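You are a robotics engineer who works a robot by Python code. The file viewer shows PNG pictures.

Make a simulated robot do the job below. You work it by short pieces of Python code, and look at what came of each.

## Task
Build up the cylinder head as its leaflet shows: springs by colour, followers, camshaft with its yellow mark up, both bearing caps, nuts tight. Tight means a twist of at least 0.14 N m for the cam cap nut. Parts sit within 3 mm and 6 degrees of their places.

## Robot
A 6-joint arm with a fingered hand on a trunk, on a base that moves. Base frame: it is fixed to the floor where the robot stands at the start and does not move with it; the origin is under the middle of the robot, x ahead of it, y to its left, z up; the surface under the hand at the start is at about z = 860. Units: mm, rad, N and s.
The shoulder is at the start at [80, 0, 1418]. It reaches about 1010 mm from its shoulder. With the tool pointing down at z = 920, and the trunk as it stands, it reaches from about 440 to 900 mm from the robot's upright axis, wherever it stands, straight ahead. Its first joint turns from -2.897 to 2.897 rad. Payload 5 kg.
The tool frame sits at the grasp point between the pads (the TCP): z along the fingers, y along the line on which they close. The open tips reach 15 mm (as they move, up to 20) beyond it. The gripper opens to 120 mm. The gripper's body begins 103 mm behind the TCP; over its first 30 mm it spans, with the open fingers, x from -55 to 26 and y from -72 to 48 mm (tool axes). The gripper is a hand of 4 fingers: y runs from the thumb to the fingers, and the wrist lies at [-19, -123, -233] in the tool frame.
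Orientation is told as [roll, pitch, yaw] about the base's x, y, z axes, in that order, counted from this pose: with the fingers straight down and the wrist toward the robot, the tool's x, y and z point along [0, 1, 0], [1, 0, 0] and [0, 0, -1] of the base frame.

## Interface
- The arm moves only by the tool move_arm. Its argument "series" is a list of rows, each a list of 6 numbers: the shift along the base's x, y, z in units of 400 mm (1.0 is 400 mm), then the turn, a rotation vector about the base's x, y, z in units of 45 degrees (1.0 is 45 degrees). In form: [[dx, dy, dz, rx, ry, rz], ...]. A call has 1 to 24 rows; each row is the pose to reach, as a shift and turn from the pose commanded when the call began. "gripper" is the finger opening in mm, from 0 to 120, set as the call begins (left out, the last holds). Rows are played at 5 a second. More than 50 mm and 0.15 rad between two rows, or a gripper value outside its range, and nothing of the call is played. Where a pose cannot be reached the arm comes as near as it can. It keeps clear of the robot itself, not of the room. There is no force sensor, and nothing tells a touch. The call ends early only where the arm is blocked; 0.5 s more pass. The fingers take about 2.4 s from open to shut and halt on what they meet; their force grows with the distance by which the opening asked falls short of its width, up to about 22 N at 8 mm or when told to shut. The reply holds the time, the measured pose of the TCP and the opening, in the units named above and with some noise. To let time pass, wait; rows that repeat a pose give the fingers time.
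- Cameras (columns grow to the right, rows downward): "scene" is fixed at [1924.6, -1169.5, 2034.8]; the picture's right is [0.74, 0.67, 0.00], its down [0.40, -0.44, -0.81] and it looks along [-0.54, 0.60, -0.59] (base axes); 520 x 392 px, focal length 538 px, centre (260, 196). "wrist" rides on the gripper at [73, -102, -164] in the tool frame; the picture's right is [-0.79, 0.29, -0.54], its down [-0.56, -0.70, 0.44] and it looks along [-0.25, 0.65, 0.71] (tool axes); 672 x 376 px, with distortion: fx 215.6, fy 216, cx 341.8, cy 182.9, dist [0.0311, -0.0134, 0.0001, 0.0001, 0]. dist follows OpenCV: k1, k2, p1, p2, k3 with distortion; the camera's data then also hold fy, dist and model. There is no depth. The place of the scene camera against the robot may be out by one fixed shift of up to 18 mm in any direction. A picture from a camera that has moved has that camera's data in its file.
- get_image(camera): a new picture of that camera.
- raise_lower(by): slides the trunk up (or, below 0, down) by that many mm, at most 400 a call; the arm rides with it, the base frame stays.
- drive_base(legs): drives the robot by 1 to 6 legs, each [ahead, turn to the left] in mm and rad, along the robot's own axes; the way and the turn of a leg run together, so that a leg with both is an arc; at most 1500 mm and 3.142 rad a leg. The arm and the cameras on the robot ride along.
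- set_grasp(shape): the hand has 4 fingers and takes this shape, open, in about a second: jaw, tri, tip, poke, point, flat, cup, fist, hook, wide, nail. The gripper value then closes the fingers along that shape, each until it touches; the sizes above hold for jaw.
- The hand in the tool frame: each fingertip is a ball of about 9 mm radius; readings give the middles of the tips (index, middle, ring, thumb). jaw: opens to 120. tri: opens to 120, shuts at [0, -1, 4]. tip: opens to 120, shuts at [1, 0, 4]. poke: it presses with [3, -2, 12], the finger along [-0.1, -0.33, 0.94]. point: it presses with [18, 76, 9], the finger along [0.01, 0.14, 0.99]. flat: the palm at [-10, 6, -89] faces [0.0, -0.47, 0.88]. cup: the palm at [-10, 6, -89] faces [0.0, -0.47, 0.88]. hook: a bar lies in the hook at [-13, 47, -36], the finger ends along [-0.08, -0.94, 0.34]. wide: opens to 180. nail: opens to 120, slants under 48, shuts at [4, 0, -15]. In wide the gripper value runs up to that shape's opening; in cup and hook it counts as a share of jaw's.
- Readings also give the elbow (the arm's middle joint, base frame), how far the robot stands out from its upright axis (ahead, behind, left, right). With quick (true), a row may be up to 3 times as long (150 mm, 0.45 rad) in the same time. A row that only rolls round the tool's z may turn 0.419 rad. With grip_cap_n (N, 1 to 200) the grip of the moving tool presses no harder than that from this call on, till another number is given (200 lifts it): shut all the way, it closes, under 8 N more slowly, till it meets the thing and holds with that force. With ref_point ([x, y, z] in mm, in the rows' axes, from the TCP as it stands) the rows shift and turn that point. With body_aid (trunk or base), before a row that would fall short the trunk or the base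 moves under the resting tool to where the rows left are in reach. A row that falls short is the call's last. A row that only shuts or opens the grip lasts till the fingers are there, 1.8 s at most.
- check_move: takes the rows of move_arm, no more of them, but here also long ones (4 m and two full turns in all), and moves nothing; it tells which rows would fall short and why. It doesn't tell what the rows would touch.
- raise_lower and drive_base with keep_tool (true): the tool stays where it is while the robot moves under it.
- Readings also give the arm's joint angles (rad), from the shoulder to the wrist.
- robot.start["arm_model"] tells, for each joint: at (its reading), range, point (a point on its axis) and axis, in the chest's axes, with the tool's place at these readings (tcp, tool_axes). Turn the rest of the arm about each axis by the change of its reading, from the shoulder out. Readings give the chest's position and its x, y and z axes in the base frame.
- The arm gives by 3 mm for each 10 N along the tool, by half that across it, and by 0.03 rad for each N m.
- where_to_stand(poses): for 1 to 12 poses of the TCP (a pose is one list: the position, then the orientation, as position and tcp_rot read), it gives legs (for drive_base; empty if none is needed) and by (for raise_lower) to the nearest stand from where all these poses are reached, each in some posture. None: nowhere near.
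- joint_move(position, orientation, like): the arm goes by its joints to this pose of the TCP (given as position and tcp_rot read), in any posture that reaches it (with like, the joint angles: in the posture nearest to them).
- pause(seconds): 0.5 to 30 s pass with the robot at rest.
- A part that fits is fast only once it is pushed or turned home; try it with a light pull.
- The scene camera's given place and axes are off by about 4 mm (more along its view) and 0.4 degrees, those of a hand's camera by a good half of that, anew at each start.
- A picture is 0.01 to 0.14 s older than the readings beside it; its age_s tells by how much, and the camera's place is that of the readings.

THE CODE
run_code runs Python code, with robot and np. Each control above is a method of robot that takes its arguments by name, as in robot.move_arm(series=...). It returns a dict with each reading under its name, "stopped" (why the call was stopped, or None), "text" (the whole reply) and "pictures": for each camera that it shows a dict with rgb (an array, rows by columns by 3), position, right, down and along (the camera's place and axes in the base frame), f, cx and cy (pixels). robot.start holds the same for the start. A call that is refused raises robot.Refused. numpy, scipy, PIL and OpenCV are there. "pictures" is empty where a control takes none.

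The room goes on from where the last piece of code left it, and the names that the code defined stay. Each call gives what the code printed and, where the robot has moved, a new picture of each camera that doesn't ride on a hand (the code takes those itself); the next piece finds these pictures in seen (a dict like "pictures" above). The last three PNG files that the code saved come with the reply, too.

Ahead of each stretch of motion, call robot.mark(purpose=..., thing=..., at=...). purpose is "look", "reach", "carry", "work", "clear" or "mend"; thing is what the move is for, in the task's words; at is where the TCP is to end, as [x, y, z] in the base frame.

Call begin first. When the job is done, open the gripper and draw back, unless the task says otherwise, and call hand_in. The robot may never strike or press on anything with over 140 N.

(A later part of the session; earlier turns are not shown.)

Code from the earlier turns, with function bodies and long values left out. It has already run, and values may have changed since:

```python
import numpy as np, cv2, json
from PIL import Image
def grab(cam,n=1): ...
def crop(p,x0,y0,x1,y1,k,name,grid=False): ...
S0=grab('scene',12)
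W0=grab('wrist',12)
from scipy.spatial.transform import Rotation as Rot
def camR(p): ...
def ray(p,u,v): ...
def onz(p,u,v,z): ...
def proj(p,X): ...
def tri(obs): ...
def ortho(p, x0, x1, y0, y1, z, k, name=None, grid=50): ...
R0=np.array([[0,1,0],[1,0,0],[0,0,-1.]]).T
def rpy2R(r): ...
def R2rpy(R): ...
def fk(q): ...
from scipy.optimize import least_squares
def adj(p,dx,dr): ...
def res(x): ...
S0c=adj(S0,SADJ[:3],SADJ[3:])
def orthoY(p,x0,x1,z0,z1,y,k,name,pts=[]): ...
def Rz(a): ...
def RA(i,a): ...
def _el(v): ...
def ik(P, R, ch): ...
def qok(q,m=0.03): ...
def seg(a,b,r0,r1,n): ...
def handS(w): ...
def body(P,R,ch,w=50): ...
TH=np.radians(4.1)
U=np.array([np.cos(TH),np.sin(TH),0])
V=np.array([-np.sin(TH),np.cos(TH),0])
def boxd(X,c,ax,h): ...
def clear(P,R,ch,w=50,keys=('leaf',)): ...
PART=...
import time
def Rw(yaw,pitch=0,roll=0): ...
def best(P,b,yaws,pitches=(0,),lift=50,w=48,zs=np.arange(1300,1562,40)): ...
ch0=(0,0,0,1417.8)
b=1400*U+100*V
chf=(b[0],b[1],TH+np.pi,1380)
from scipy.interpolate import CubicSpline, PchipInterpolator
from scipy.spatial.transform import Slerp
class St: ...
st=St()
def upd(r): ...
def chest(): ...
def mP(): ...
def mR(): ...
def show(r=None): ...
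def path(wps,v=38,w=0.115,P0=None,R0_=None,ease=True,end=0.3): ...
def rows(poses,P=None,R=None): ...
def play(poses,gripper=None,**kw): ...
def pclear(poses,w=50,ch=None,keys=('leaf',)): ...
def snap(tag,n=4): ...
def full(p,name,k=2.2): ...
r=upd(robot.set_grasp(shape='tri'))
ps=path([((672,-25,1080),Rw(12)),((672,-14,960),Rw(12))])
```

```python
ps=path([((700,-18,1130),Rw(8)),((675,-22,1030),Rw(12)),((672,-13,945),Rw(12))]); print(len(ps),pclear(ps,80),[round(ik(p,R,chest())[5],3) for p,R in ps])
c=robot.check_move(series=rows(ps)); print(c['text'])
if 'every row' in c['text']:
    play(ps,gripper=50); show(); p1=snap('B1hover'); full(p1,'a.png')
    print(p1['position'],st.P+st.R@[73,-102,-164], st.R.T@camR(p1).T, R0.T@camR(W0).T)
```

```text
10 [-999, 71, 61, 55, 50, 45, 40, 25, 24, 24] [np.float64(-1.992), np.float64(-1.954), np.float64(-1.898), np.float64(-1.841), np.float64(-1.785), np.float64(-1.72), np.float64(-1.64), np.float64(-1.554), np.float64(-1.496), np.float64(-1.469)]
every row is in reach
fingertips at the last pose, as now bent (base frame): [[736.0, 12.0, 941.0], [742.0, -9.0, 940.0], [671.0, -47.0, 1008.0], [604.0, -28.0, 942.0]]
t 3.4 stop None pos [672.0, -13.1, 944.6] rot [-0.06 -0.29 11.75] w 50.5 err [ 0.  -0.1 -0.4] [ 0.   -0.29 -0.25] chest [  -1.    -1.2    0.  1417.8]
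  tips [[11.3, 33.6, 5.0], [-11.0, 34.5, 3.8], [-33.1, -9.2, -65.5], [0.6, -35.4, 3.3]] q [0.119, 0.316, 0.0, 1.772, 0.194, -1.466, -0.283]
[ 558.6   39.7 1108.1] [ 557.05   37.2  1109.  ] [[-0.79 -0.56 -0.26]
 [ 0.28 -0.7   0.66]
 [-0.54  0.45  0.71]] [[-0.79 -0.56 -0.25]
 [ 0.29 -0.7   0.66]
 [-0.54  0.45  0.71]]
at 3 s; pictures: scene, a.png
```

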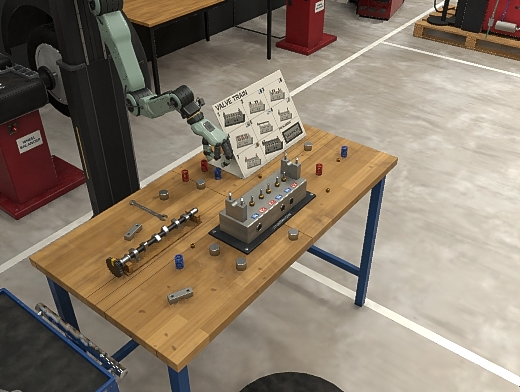

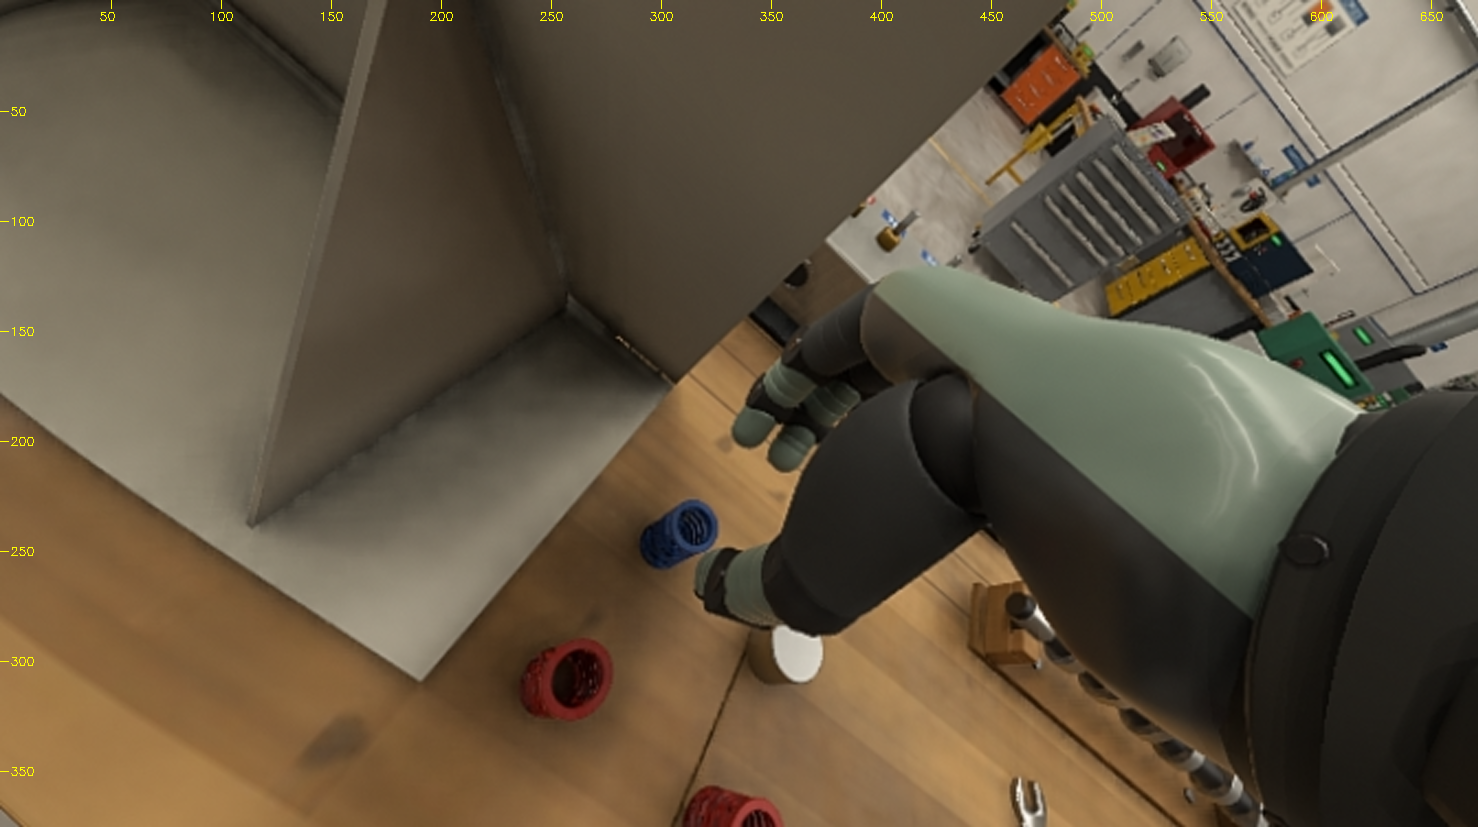

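```python
from scipy.ndimage import map_coordinates, gaussian_filter
for p in (W0,p1): print(p['R'].T@(p['position']-p['P']), np.round(p['R'].T@camR(p).T,4).ravel())
def circ(c,r,n=48,ax=(0,0,1),a0=0,a1=2*np.pi):
    ax=np.array(ax,float);ax/=np.linalg.norm(ax); e1=np.cross([0,1,0] if abs(ax[1])<0.9 else [0,0,1],ax);e1/=np.linalg.norm(e1);e2=np.cross(ax,e1)
    t=np.linspace(a0,a1,n,endpoint=False); return np.array(c,float)+r*(np.outer(np.cos(t),e1)+np.outer(np.sin(t),e2))
def view(p,cen,half,k,curves=(),name=None,pts=(),gain=1.0,ticks=10):
    if len(cen)==3: cen=proj(p,cen)[0]
    hx,hy=(half,half) if np.isscalar(half) else half
    x0=int(round(cen[0]-hx));y0=int(round(cen[1]-hy))
    M=np.array([[k,0,(-x0+0.5)*k-0.5],[0,k,(-y0+0.5)*k-0.5]],float)
    src=p['f32']
    if gain!=1.0: src=255*(np.clip(src,0,255)/255)**(1/gain)
    im=np.clip(cv2.warpAffine(src.astype(np.float32),M,(int(2*hx*k),int(2*hy*k)),flags=cv2.INTER_CUBIC),0,255).astype(np.uint8)
    cols=[(0,255,0),(255,255,0),(0,255,255),(255,0,255),(255,128,0),(255,255,255)]
    for i,c in enumerate(curves):
        c=np.array(c,float); uv=proj(p,c) if c.shape[1]==3 else c; uv=uv@M[:,:2].T+M[:,2]
        for a in uv: cv2.circle(im,(int(a[0]*16),int(a[1]*16)),16,cols[i%6],-1,cv2.LINE_AA,4)
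    for a in pts:
        a=np.array(a,float); a=proj(p,a)[0] if len(a)==3 else a; a=M[:,:2]@a+M[:,2]; cv2.drawMarker(im,(int(round(a[0])),int(round(a[1]))),(255,0,255),cv2.MARKER_CROSS,9,1)
    if ticks:
        for x in range((x0//ticks+1)*ticks,x0+int(2*hx),ticks):
            X=int((x-x0+0.5)*k); cv2.line(im,(X,0),(X,6),(255,255,0),1); cv2.putText(im,str(x),(X-12,18),0,0.35,(255,255,0),1)
        for y in range((y0//ticks+1)*ticks,y0+int(2*hy),ticks):
            Y=int((y-y0+0.5)*k); cv2.line(im,(0,Y),(6,Y),(255,255,0),1); cv2.putText(im,str(y),(8,Y+4),0,0.35,(255,255,0),1)
    if name: Image.fromarray(im).save(name)
    return im
def tile(ims,name,cols=3):
    h=max(i.shape[0] for i in ims);w=max(i.shape[1] for i in ims);rws=-(-len(ims)//cols)
    out=np.zeros((rws*h,min(cols,len(ims))*w,3),np.uint8)
    for i,m in enumerate(ims): out[(i//cols)*h:(i//cols)*h+m.shape[0],(i%cols)*w:(i%cols)*w+m.shape[1]]=m
    Image.fromarray(out).save(name)
ims=[]
for p in (p1,W0):
    for k,r in (('B1',14),('R1',14),('F1',17)):
        c=np.array(PART[k]); ims.append(view(p,c-[0,0,10],28,9,[circ(c,r),circ([c[0],c[1],860],r)],gain=1.4))
tile(ims,'a.png')
```

```text
[  73.2 -101.4 -163.1] [-0.79 -0.56 -0.25  0.29 -0.7   0.65 -0.54  0.44  0.71]
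[  74.61  -99.46 -164.07] [-0.79 -0.56 -0.25  0.29 -0.7   0.65 -0.54  0.44  0.71]
at 3 s; pictures: a.png
```

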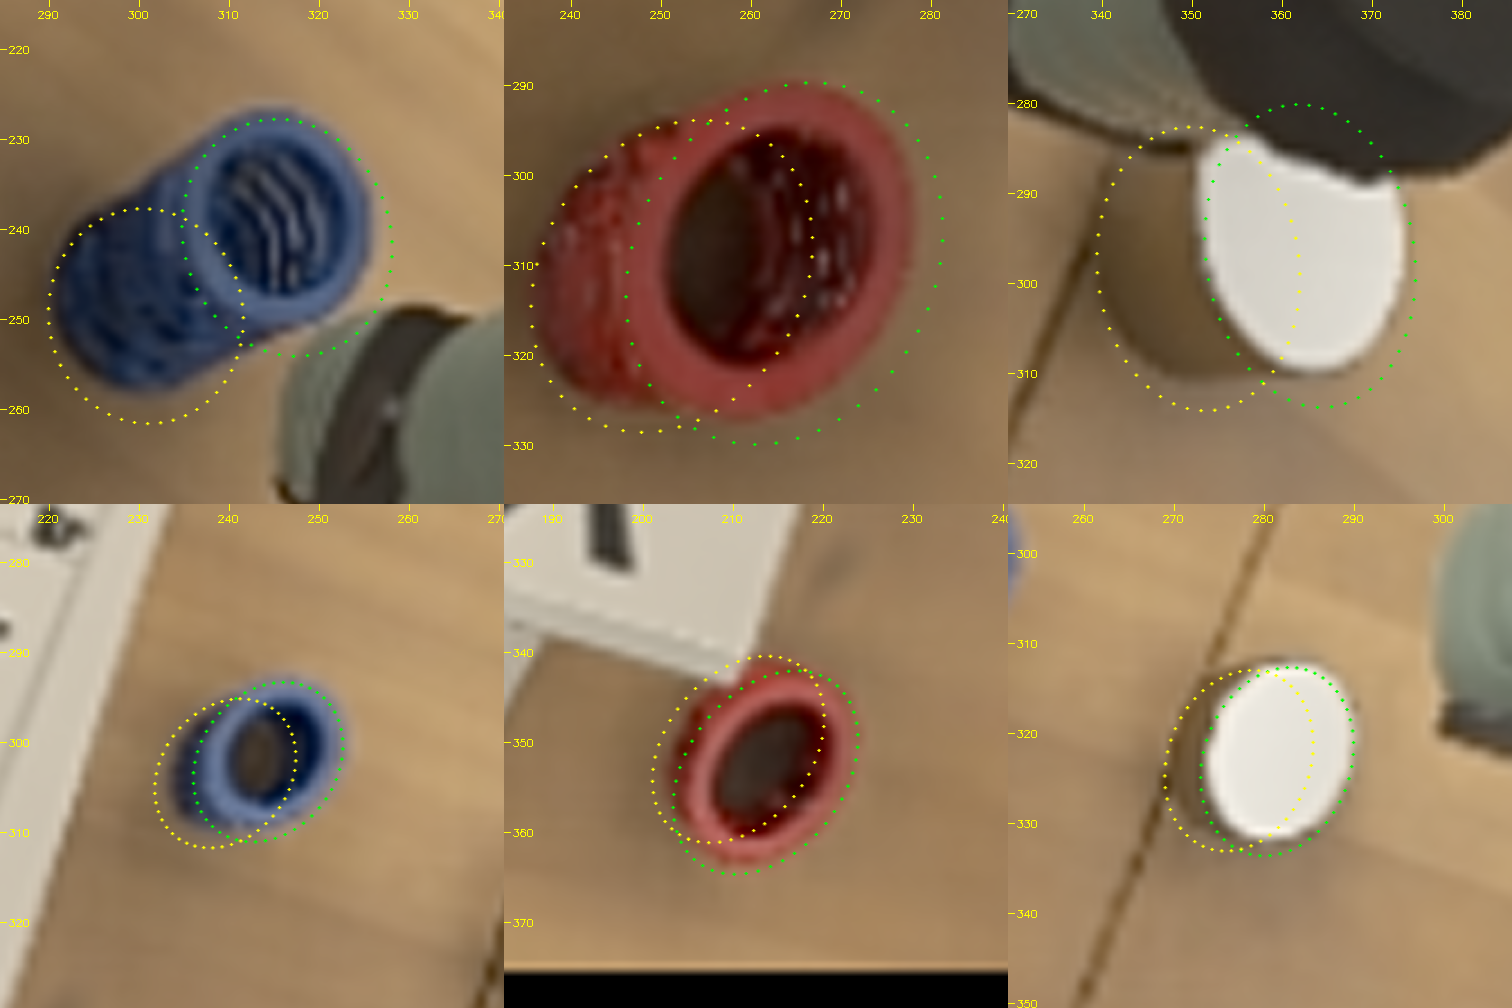

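```python
def ort(M): return Rot.from_matrix(M).as_matrix()
A=ort(W0['R'].T@camR(W0).T);B=ort(p1['R'].T@camR(p1).T)
print('rot diff in tool',np.degrees(Rot.from_matrix(B@A.T).as_rotvec()))
for p,l in ((W0,robot.start),(p1,st.last)):
    Pf,Rf,_=fk(np.array(l['joint angles'])); c=l['chest position']; print('fk',Pf+c,np.degrees(R2rpy(ort(Rf))),'read',l['position'],np.degrees(l['tcp_rot']))
g=[robot.get_image(camera='wrist')['pictures']['wrist'] for i in range(2)]
print(np.abs(g[0]['rgb'].astype(float)-g[1]['rgb']).mean(),[x['position'] for x in g])
def edges(p,X,Xn,rng=3.0,chan=None,sign=0,sig=0.6):
    # X: curve points, Xn: points just along the curve; returns edge pixels, normals, strength
    uv=proj(p,X);t=proj(p,Xn)-uv;t/=np.linalg.norm(t,axis=1,keepdims=True)+1e-12;n=np.stack([t[:,1],-t[:,0]],1)
    s=np.arange(-rng,rng+1e-6,0.1); G=uv[:,None,:]+s[None,:,None]*n[:,None,:]
    if 'sm' not in p: p['sm']=gaussian_filter(p['f32'],(sig,sig,0))
    im=p['sm'] if chan is None else chan(p['sm'])[...,None]
    prof=np.stack([map_coordinates(im[...,c],[G[...,1],G[...,0]],order=3,mode='nearest') for c in range(im.shape[2])],-1)
    d=np.gradient(prof,0.1,axis=1); m=np.linalg.norm(d,axis=2) if sign==0 else sign*d.sum(2)
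    j=np.argmax(m*np.exp(-0.5*(s/(rng*1.2))**2),1)
    # climb to the true local peak
    for _ in range(10):
        jl=np.clip(j-1,0,len(s)-1);jr=np.clip(j+1,0,len(s)-1);I=np.arange(len(j)); j=np.where(m[I,jr]>m[I,j],jr,np.where(m[I,jl]>m[I,j],jl,j))
    w=m[np.arange(len(j)),j]*((j>0)&(j<len(s)-1))
    H,Wd=p['rgb'].shape[:2]; w=w*((uv[:,0]>2)&(uv[:,0]<Wd-3)&(uv[:,1]>2)&(uv[:,1]<H-3))
    return uv+s[j][:,None]*n,n,w
def fitE(model,x0,prior=None,rngs=(3,2,1.2),thr=6,fs=0.25):
    # model(x) -> list of (picture, X, Xn, opts)
    x=np.array(x0,float)
    for rng in rngs:
        E=[edges(p,X,Xn,rng,**o) for p,X,Xn,o in model(x)]
        def f(x):
            r=[((proj(p,X)-e)*n).sum(1)[w>thr] for (p,X,_,_),(e,n,w) in zip(model(x),E)]
            if prior is not None: r.append(prior(x))
            return np.concatenate(r)
        o=least_squares(f,x,loss='cauchy',f_scale=fs*max(1,rng/1.5),diff_step=None,x_scale=1.0); x=o.x
    return x,np.median(np.abs(o.fun)),len(o.fun)
def C(p,c,r,n=48,ax=(0,0,1),a0=0,a1=2*np.pi,**o): return (p,circ(c,r,n,ax,a0,a1),circ(c,r,n,ax,a0+0.01,a1+0.01),o)
def facing(p,c,half=80):
    d=np.array(p['position'])-c; a=np.arctan2(d[1],d[0]); return a-np.radians(half),a+np.radians(half)
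def springM(p,x,y,zt,ro,ri,zb=860):
    c=np.array([x,y,zt]); a0,a1=facing(p,c,70)
    return [C(p,c,ri,40),C(p,c,ro,24,a0=a0+np.pi-0.3,a1=a1+np.pi+0.3),C(p,[x,y,zb],ro,20,a0=a0,a1=a1)]
for k,g in (('B1',(673.5,-8.5)),('R1',(597,-5))):
  for pics in ([p1],[W0],[p1,W0]):
    x,e,n=fitE(lambda x:sum([springM(p,*x) for p in pics],[]),[*g,900,13,9.5],prior=lambda x:(x[2:3]-900)*0.05); print(k,len(pics),x,e,n)
```

```text
rot diff in tool [ 0.13 -0.04 -0.14]
fk [ 714.31   -3.07 1214.08] [ 0.02 -0.15 -0.03] read [715.9, -1.9, 1213.7] [ 0.   -0.11  0.06]
fk [670.59 -13.98 944.85] [-0.08 -0.21 11.77] read [672.0, -13.1, 944.6] [-0.06 -0.29 11.75]
6.669017540526849 [array([ 558.6,   39.7, 1108.1]), array([ 558.6,   39.7, 1108.1])]
B1 1 [674.33  -8.05 899.62  13.     9.49] 0.09622041936002068 85
B1 1 [672.18  -7.63 917.17   8.94   8.9 ] 0.07942450860944117 85
B1 2 [672.35  -9.17 904.04  10.59  10.6 ] 0.2947628148209851 140
R1 1 [596.38  -5.26 897.77  13.25   9.53] 0.09979074639204423 83
R1 1 [597.2   -3.98 920.18   9.06   9.  ] 0.09351095256328287 81
R1 2 [596.29  -5.16 898.33  13.19   9.52] 0.13377253551926804 124
at 3 s; pictures: none, as the robot has not moved
```

```python
def sph(p,c,r,n=40): 
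    d=np.array(c)-p['position']; return circ(c,r,n,d)
ims=[]
for p in (W0,p1):
    T=np.array(p['tips'])@p['R'].T+p['P']
    ims.append(view(p,T[0],30,10,[sph(p,t,9) for t in T[[0,1,3]]],gain=1.5))
    ims.append(view(p,T[3],30,10,[sph(p,t,9) for t in T[[0,1,3]]],gain=1.5))
tile(ims,'a.png',2)
```

```text
at 3 s; pictures: a.png
```

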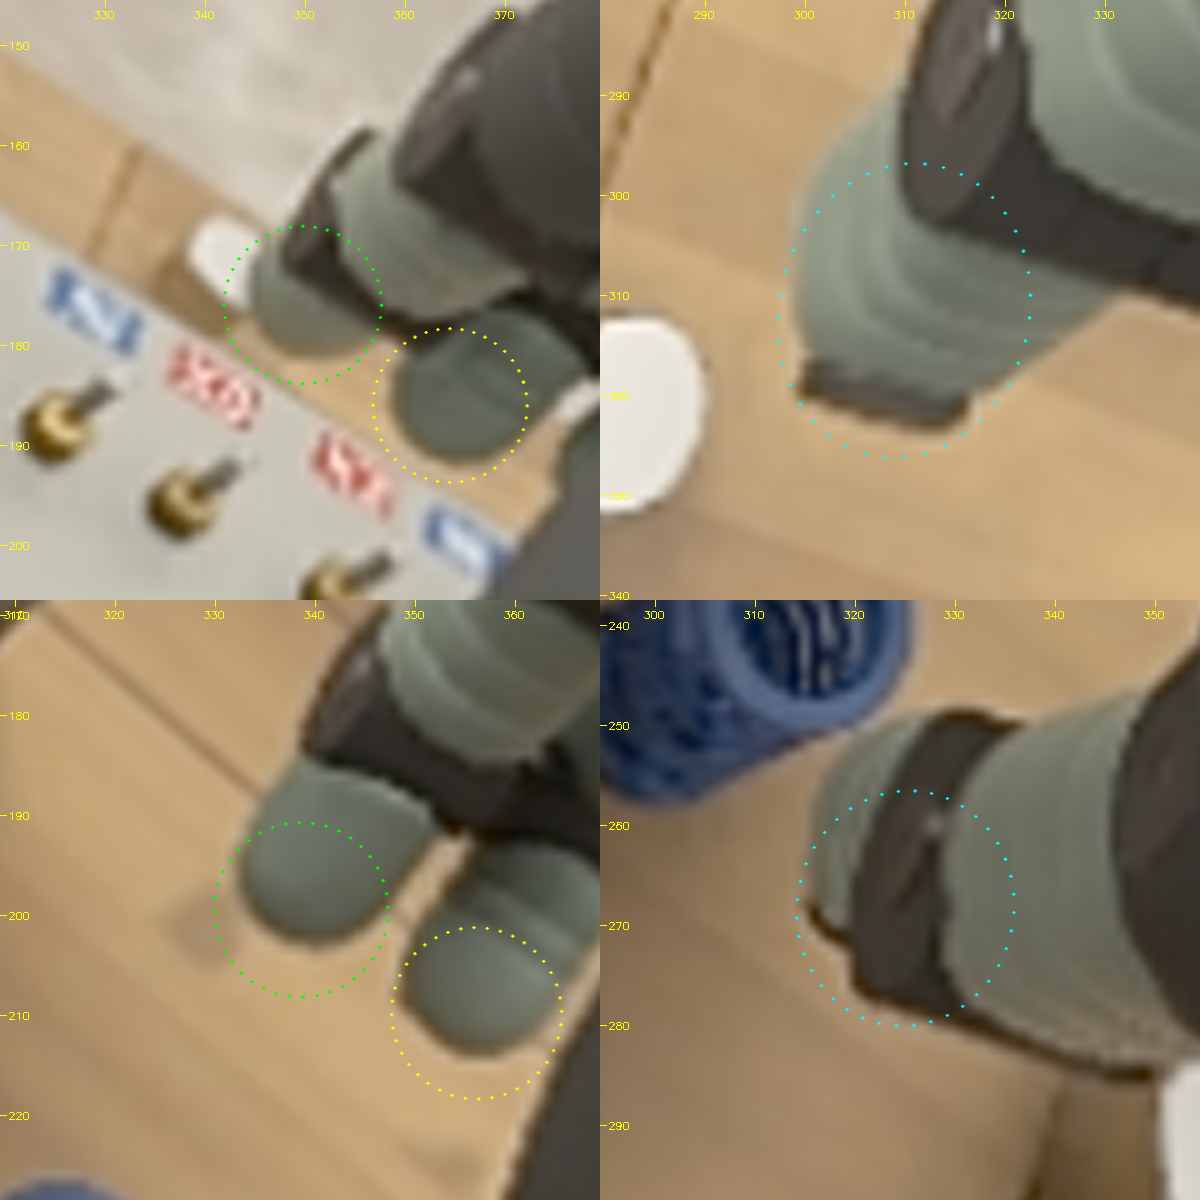

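```python
HE_t=W0['R'].T@(W0['position']-W0['P']); HE_R=ort(W0['R'].T@camR(W0).T)
def setcam(p,t=None,R=None):
    t=HE_t if t is None else t; R=HE_R if R is None else R
    if 'rawpos' not in p: p['rawpos']=np.array(p['position']); p['rawR']=ort(camR(p).T)
    q=p; M=p['R']@R; q['position']=p['P']+p['R']@t; q['right'],q['down'],q['along']=M.T
    return q
def snap(tag,n=6):
    p=grab('wrist',n); p['tag']=tag; p['P']=mP(); p['R']=mR(); p['tips']=st.last['fingertips']; p['cP']=st.P.copy(); p['cR']=st.R.copy(); p['q']=st.last['joint angles']; p['ch']=chest(); st.pics.append(p); setcam(p)
    print('snap',tag,'rawcam in tool',p['R'].T@(p['rawpos']-p['P']),np.degrees(Rot.from_matrix(p['R'].T@p['rawR']@HE_R.T).as_rotvec()))
    return p
setcam(W0);setcam(p1)
x,e,n=fitE(lambda x:springM(p1,*x),[673,-9,900,13,9.5]); print(x,e)
tgt=np.array([x[0],x[1],890])-st.R@[0.3,0.8,0]
ps=path([((tgt[0],tgt[1],925),None),(tgt,None)],v=22); print(len(ps),pclear(ps,50))
play(ps); show(); p2=snap('B1at')
x,e,n=fitE(lambda x:springM(p2,*x),[673,-9,900,13,9.5]); print(x,e,p2['R'].T@(x[:3]-p2['P']))
view(p2,st.P,60,8,[c[1] for c in springM(p2,*x)],'a.png',gain=1.4);
```

```text
[672.78  -9.73 899.33  12.99   9.47] 0.09771781014153837
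5 [22, 20, 18, 17, 17]
t 4.9 stop None pos [672.6, -10.1, 890.0] rot [-0.06 -0.17 11.75] w 50.5 err [0.54 0.09 0.  ] [-0.02 -0.18 -0.25] chest [  -0.8   -1.     0.  1417.8]
  tips [[11.3, 33.6, 5.0], [-11.0, 34.5, 3.8], [-33.1, -9.2, -65.5], [0.6, -35.4, 3.3]] q [0.112, 0.272, 0.0, 1.667, 0.195, -1.318, -0.307]
snap B1at rawcam in tool [  74.37 -101.07 -162.88] [ 0.03 -0.04 -0.07]
[672.99 -10.03 899.32  12.94   9.39] 0.09308495799078981 [-0.02  0.43 -9.31]
at 5 s; pictures: scene, a.png
```

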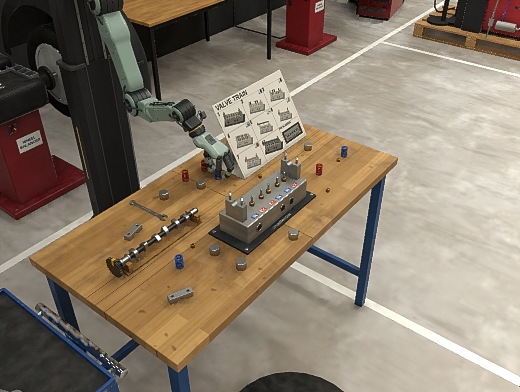

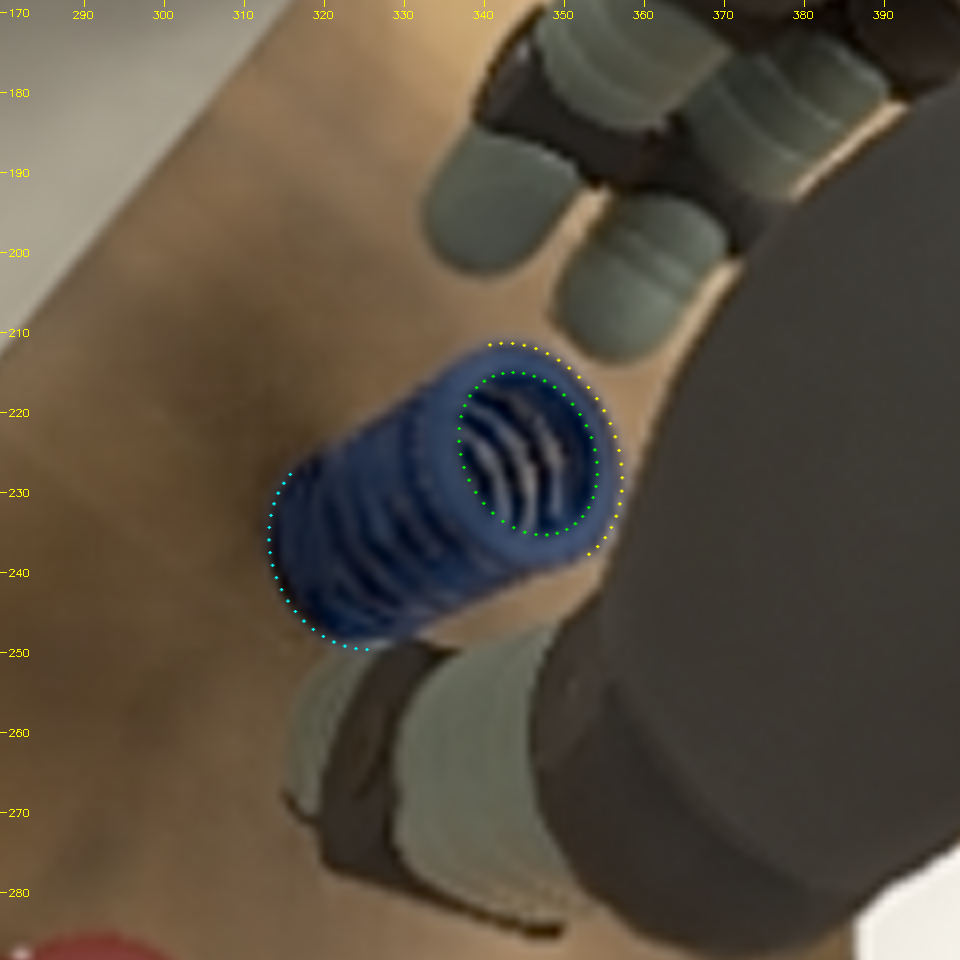

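```python
def grip(w,cap=None,n=1):
    kw={} if cap is None else {'grip_cap_n':cap}
    return upd(robot.move_arm(series=[[0.]*6]*n,gripper=float(w),**kw))
grip(0,12); show(); p3=snap('B1held')
x,e,n=fitE(lambda x:springM(p3,*x),[673,-10,900,13,9.5]); print(x,e,p3['R'].T@(x[:3]-p3['P']))
view(p3,st.P,60,8,[c[1] for c in springM(p3,*x)],'a.png',gain=1.4);
```

```text
t 6.8 stop None pos [672.4, -10.3, 890.5] rot [-0.06 -0.29 11.75] w 16.1 err [ 0.34 -0.11  0.5 ] [ 0.   -0.29 -0.25] chest [  -1.1   -1.     0.  1417.8]
  tips [[11.1, 19.0, 5.4], [-11.5, 17.5, 5.4], [-33.0, -9.2, -66.4], [-0.1, -20.1, 4.4]] q [0.113, 0.272, 0.0, 1.669, 0.195, -1.319, -0.307]
snap B1held rawcam in tool [  74.37 -100.74 -163.08] [ 0.1  -0.07 -0.07]
[674.62 -10.06 901.33  11.57  11.41] 0.3632017371069065 [ -0.23   2.28 -10.82]
at 7 s; pictures: scene, a.png
```

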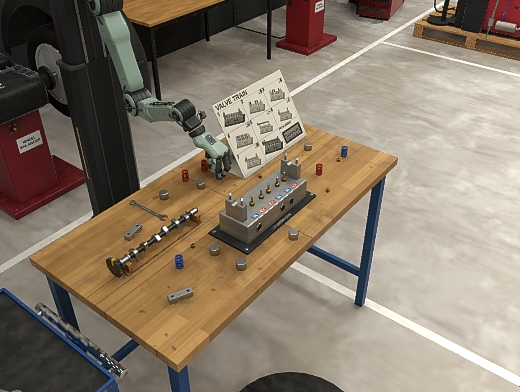

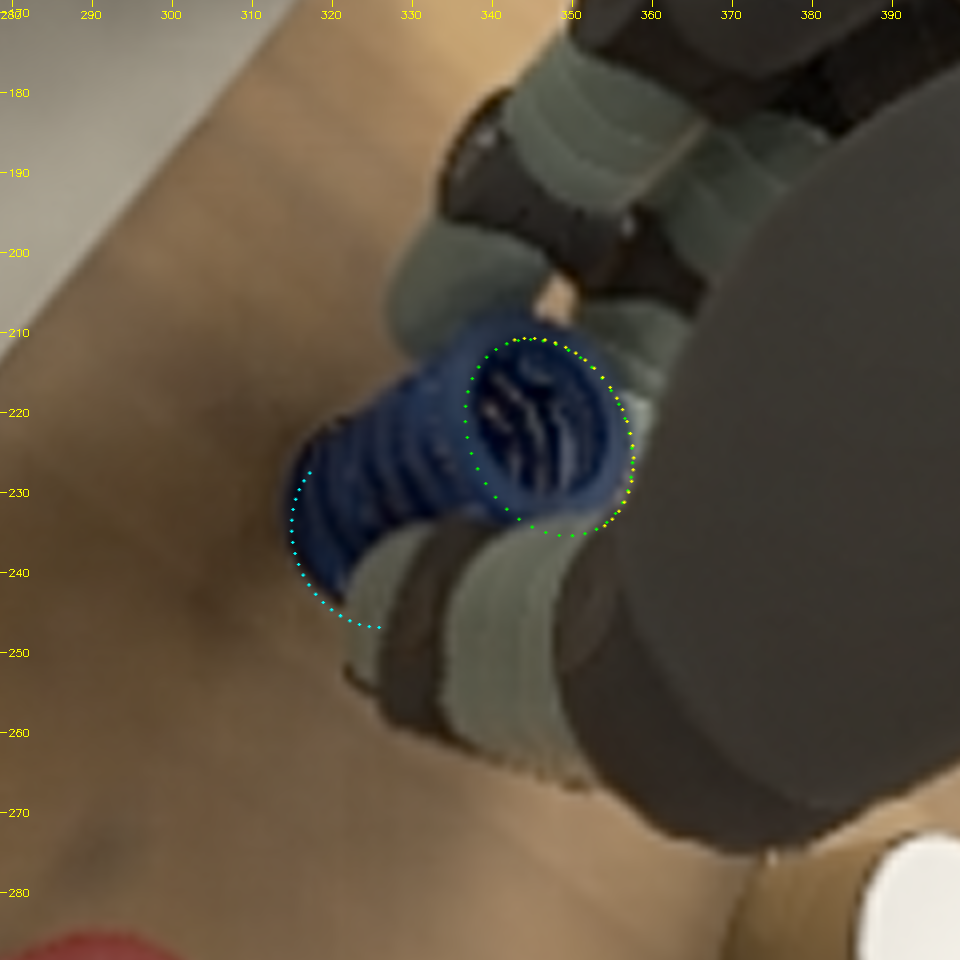

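```python
def best2(P,b,yaws,tilts,lift=60,w=46,zs=np.arange(1260,1562,30),cap=40):
    out=[]
    for pi,ro in tilts:
      for y in yaws:
        R=Rw(y,pi,ro)
        for z in zs:
            ch=(b[0],b[1],b[2],z); q=ik(P,R,ch)
            if not qok(q) or q[3]<0.3: continue
            c=min(clear(np.array(P)+[0,0,l],R,ch,w) for l in (0,lift))
            out.append((round(c),y,pi,ro,int(z)))
    out.sort(key=lambda t:-min(t[0],cap)+(abs(t[2])+abs(t[3]))*0.1)
    return out[:1]
t=time.time()
for u,v in [(185,0),(185,100),(185,200)]:
    b=u*U+v*V; b=(b[0],b[1],TH); print('stand',u,v)
    for k in ['B3','R3','F2','N1','N2','N3','B2','F4']:
        P=np.array(PART[k])-[0,0,10 if k[0]!='N' else 0]
        print(' ',k,best2(P,b,range(-90,106,15),[(0,0)]),best2(P,b,range(-90,106,15),[(0,15),(0,-15)]),best2(P,b,range(-90,106,15),[(15,0),(-15,0)]))
    print(time.time()-t)
pts=[(240,390.6),(250,383.3),(260,377.6),(275,372.9),(290,371.4),(305,372.3),(320,376.3),(332,382.7),(342,390)]
for z in (0,450,550,650):
    Q=np.array([onz(S0c,*a,z)[:2] for a in pts]); o=least_squares(lambda x:np.linalg.norm(Q-x[:2],axis=1)-x[2],[*(Q.mean(0)+[100,-100]),200]); print(z,o.x,'uv',o.x[:2]@U[:2],o.x[:2]@V[:2])
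```

```text
stand 185 0
  B3 [(-3, 15, 0, 0, 1440)] [(5, 15, 0, 15, 1470)] [(-8, 0, 15, 0, 1290)]
  R3 [(22, 30, 0, 0, 1560)] [(24, 90, 0, -15, 1500)] [(41, -15, 15, 0, 1500)]
  F2 [(7, 105, 0, 0, 1500)] [(3, 60, 0, 15, 1560)] [(23, -60, 15, 0, 1530)]
  N1 [(-10, 45, 0, 0, 1440)] [(-1, 60, 0, -15, 1470)] [(-19, -15, 15, 0, 1320)]
  N2 [(0, 0, 0, 0, 1440)] [(-1, 45, 0, -15, 1440)] [(-8, 0, 15, 0, 1290)]
  N3 [(8, 105, 0, 0, 1560)] [(11, 75, 0, 15, 1560)] [(18, 90, -15, 0, 1350)]
  B2 [(109, -90, 0, 0, 1260)] [(124, -90, 0, 15, 1260)] [(150, -60, 15, 0, 1260)]
  F4 [(19, 0, 0, 0, 1260)] [(32, -15, 0, 15, 1290)] [(50, 15, -15, 0, 1260)]
4.171760320663452
stand 185 100
  B3 [(25, 45, 0, 0, 1500)] [(14, 45, 0, -15, 1530)] [(18, 30, 15, 0, 1410)]
  R3 [(17, -30, 0, 0, 1560)] [(22, -30, 0, -15, 1500)] [(49, -30, 15, 0, 1530)]
  F2 [(6, 105, 0, 0, 1530)] [(1, -45, 0, -15, 1530)] [(32, 105, 15, 0, 1560)]
  N1 [(-2, -15, 0, 0, 1500)] [(2, 45, 0, -15, 1530)] [(13, 0, 15, 0, 1440)]
  N2 [(0, 15, 0, 0, 1440)] [(0, 0, 0, -15, 1440)] [(-4, 0, 15, 0, 1320)]
  N3 [(-7, 90, 0, 0, 1560)] [(-5, 45, 0, 15, 1320)] [(8, 75, -15, 0, 1320)]
  B2 [] [(77, -90, 0, 15, 1260)] [(55, -75, -15, 0, 1260)]
  F4 [] [(-37, -60, 0, 15, 1260)] [(-17, 0, -15, 0, 1260)]
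9.439947366714478
stand 185 200
  B3 [(31, 45, 0, 0, 1530)] [(22, 15, 0, -15, 1560)] [(32, 30, 15, 0, 1470)]
  R3 [(29, -60, 0, 0, 1530)] [(20, -30, 0, -15, 1530)] [(45, -45, 15, 0, 1530)]
  F2 [(-2, 105, 0, 0, 1530)] [(5, 90, 0, 15, 1500)] [(13, 105, 15, 0, 1560)]
  N1 [(11, 0, 0, 0, 1560)] [(6, 30, 0, -15, 1560)] [(20, 45, 15, 0, 1440)]
  N2 [(-4, 0, 0, 0, 1440)] [(-4, 0, 0, -15, 1440)] [(-11, 0, 15, 0, 1290)]
  N3 [(-1, 90, 0, 0, 1530)] [(4, 105, 0, -15, 1560)] [(6, 105, 15, 0, 1560)]
  B2 [] [] []
  F4 [] [] []
14.60337209701538
0 [1257.86 -222.79  295.28] uv 1238.71356211419 -312.1579650048188
450 [1405.83 -432.73  229.77] uv 1371.2901553129282 -532.1314904830189
550 [1438.71 -479.38  215.22] uv 1400.7516199790944 -581.0144952514522
650 [1471.59 -526.03  200.66] uv 1430.2130854647608 -629.897501504401
at 7 s; pictures: none, as the robot has not moved
```

```python
robot.mark(purpose='carry',thing='blue spring',at=[735,-40,1195])
ps=path([((672,-12,935),None),((680,-28,1040),Rw(10)),((735,-40,1195),Rw(-4))]); print(len(ps),pclear(ps,22),[round(float(ik(p,R,chest())[5]),2) for p,R in ps])
c=robot.check_move(series=rows(ps)); print(c['text'][:200])
if 'every row' in c['text']:
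    play(ps); show(); p4=snap('B1up'); full(p4,'a.png'); view(p4,st.P,45,10,[],'b.png',gain=1.4); print(st.last['stands out'])
```

```text
11 [18, 21, 22, 31, 46, 57, 67, 84, 106, 122, 122] [-1.36, -1.42, -1.51, -1.6, -1.68, -1.75, -1.82, -1.86, -1.9, -1.92, -1.93]
every row is in reach
fingertips at the last pose, as now bent (base frame): [[754.0, -30.0, 1190.0], [751.0, -52.0, 1190.0], [724.0, -72.0, 1261.0], [715.0, -39.0, 1191.0]]
t 9.4 stop None pos [736.6, -39.0, 1195.2] rot [-0.17 -0.17 -3.9 ] w 16.9 err [1.6 1.  0.2] [-0.18 -0.16  0.1 ] chest [  -0.9   -0.9    0.  1417.8]
  tips [[11.1, 19.0, 5.4], [-11.9, 16.1, 3.8], [-33.0, -5.4, -78.2], [0.4, -18.5, 3.0]] q [0.093, 0.799, 0.0, 1.777, 0.012, -1.925, -0.016]
snap B1up rawcam in tool [  73.87 -101.3  -162.33] [ 0.02 -0.04  0.06]
[800.0, 296.0, 338.0, 338.0]
at 9 s; pictures: scene, a.png, b.png
```

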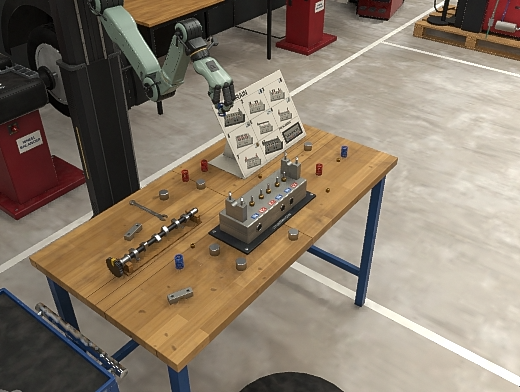

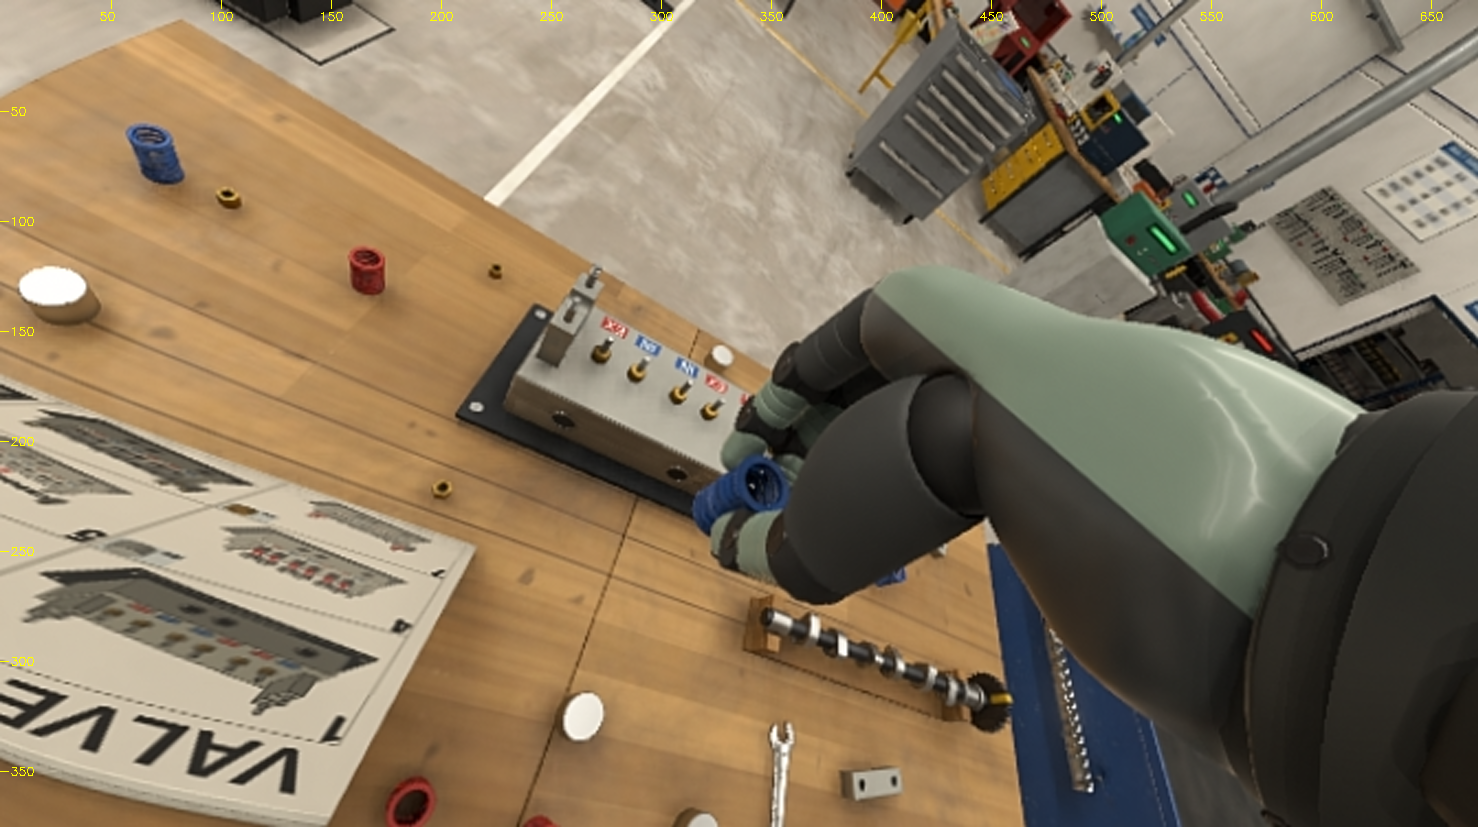

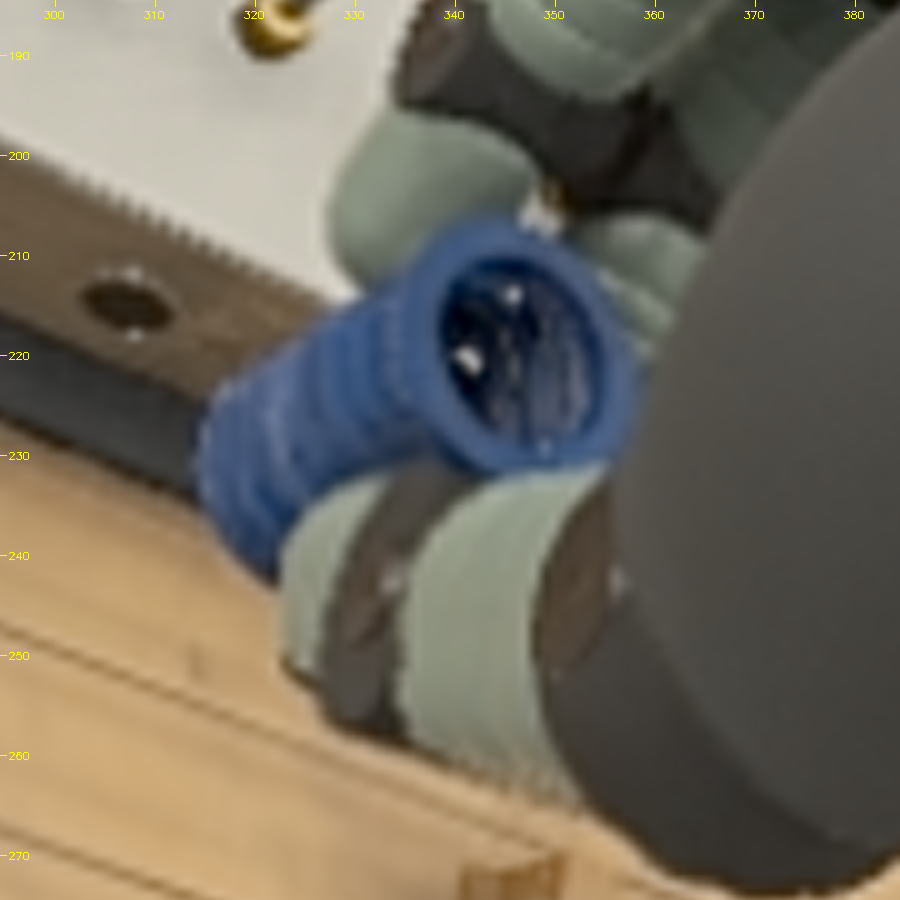

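```python
def drive(legs,**kw):
    c0=chest(); P0,R0m=mP(),mR()
    r=upd(robot.drive_base(legs=[[float(a),float(b)] for a,b in legs],**kw)); c1=chest()
    if not kw.get('keep_tool'):
        D=Rz(c1[2]-c0[2]); st.P=D@(st.P-[c0[0],c0[1],0])+[c1[0],c1[1],0]; st.R=D@st.R
    show(); print(r['robot x, y, heading'],r['stands out']); return r
robot.mark(purpose='carry',thing='blue spring',at=[1010,-150,1195])
drive([(0,np.pi/2+TH)]); p5=snap('turn'); full(p5,'a.png'); ortho(p5,-1000,2200,0,3000,0,0.35,'b.png',grid=200);
```

```text
t 14.9 stop None pos [-4.3, 737.0, 1194.9] rot [-0.06  0.11 89.5 ] w 18.4 err [ 2.54  0.88 -0.1 ] [-0.12 -0.06  0.02] chest [  -1.2    -0.8     1.63 1417.8 ]
  tips [[10.5, 16.8, 3.6], [-12.1, 15.3, 3.0], [-33.0, -5.4, -78.2], [0.4, -18.5, 3.0]] q [0.094, 0.799, 0.0, 1.775, 0.017, -1.929, -0.014]
[0.6, 4.7, 1.633] [800.0, 296.0, 338.0, 338.0]
snap turn rawcam in tool [  73.66 -100.48 -163.57] [-0.02  0.03 -0.16]
at 15 s; pictures: scene, a.png, b.png
```

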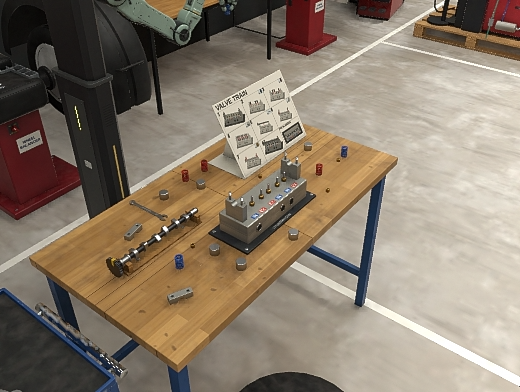

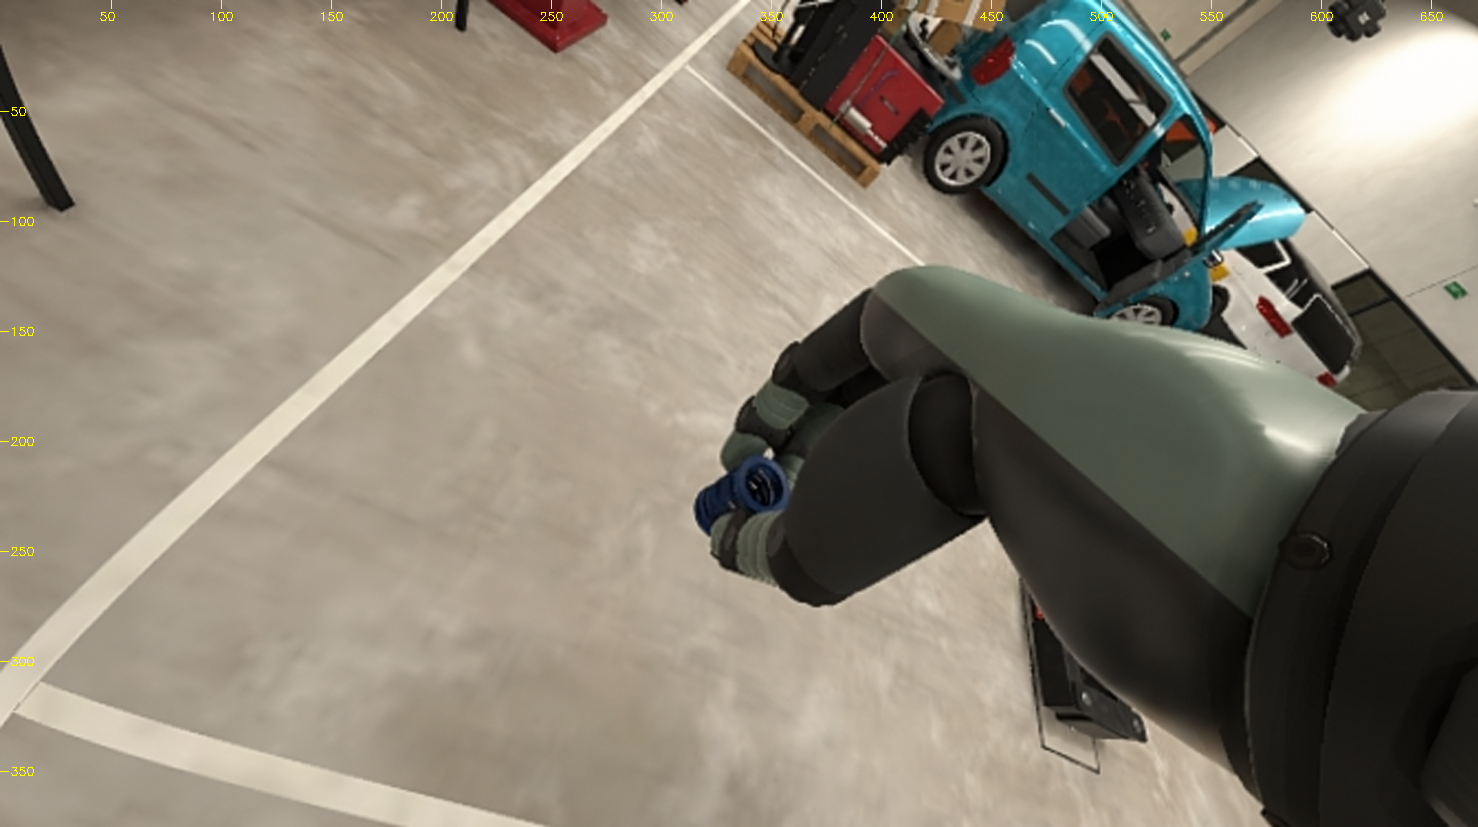

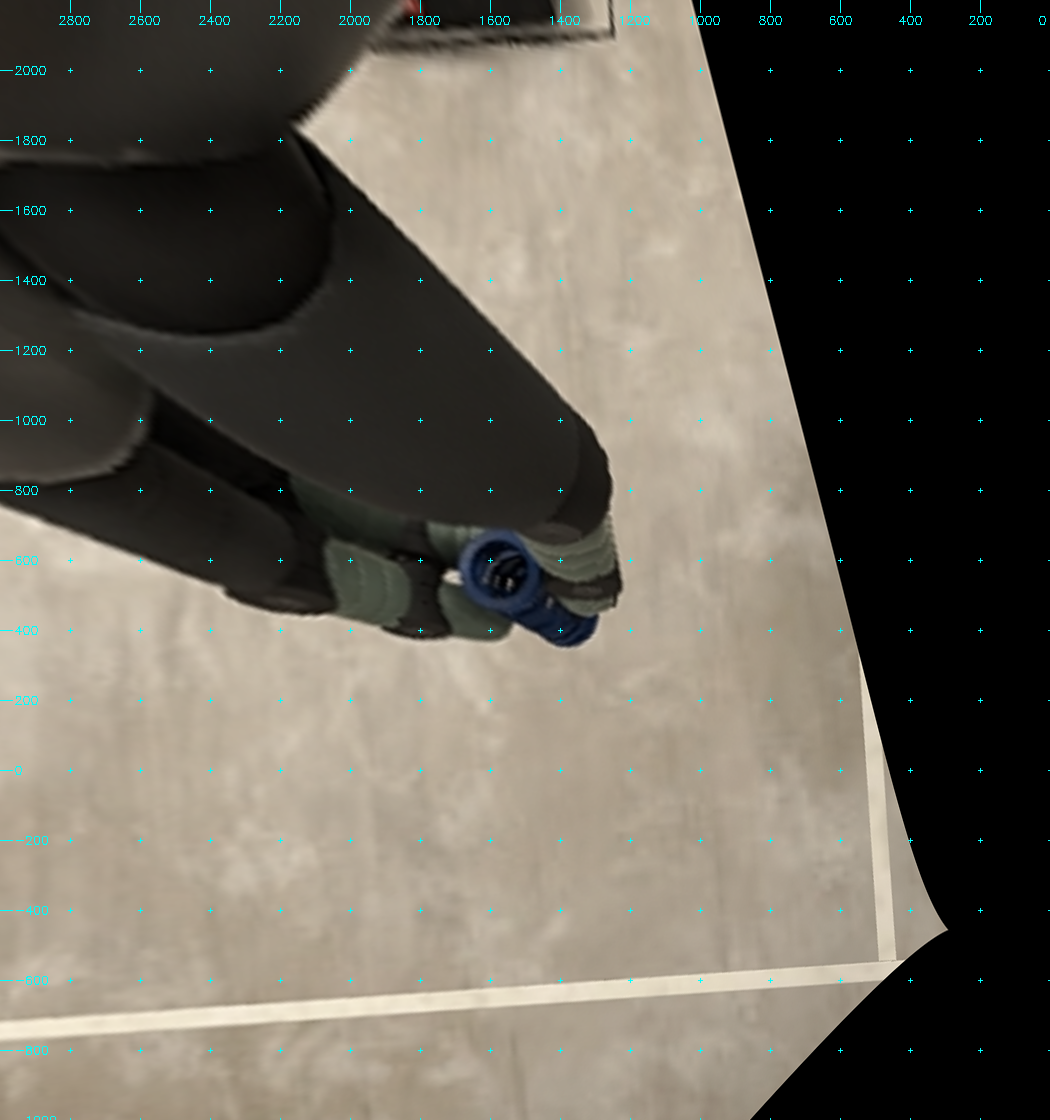

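```python
c=chest(); dh=(np.pi/2+TH)-c[2]; print(dh)
drive([(478,dh),(480*np.pi/2,-np.pi/2),(782,0),(480*np.radians(112),-np.radians(112))])
c=chest(); print('uv',np.array(c[:2])@U[:2],np.array(c[:2])@V[:2],np.degrees(c[2]-TH))
p6=snap('arc'); full(p6,'a.png')
```

```text
0.010823829984955013
t 32.3 stop None pos [1409.9, -293.3, 1193.4] rot [   0.11    0.11 -113.67] w 16.8 err [-1.71 -1.07 -1.6 ] [ 0.06 -0.15  0.11] chest [1697.5   387.     -1.92 1417.3 ]
  tips [[11.6, 17.5, 4.8], [-10.9, 15.7, 4.2], [-33.0, -5.4, -78.2], [0.4, -18.5, 3.0]] q [0.094, 0.799, 0.0, 1.773, 0.017, -1.929, -0.014]
[1699.2, 389.1, -1.918] [801.0, 296.0, 338.0, 338.0]
uv 1720.825239982027 264.64267123954096 -113.88486048942863
snap arc rawcam in tool [  74.42 -102.8  -164.85] [ 0.13 -0.03 -0.02]
at 32 s; pictures: scene, a.png
```

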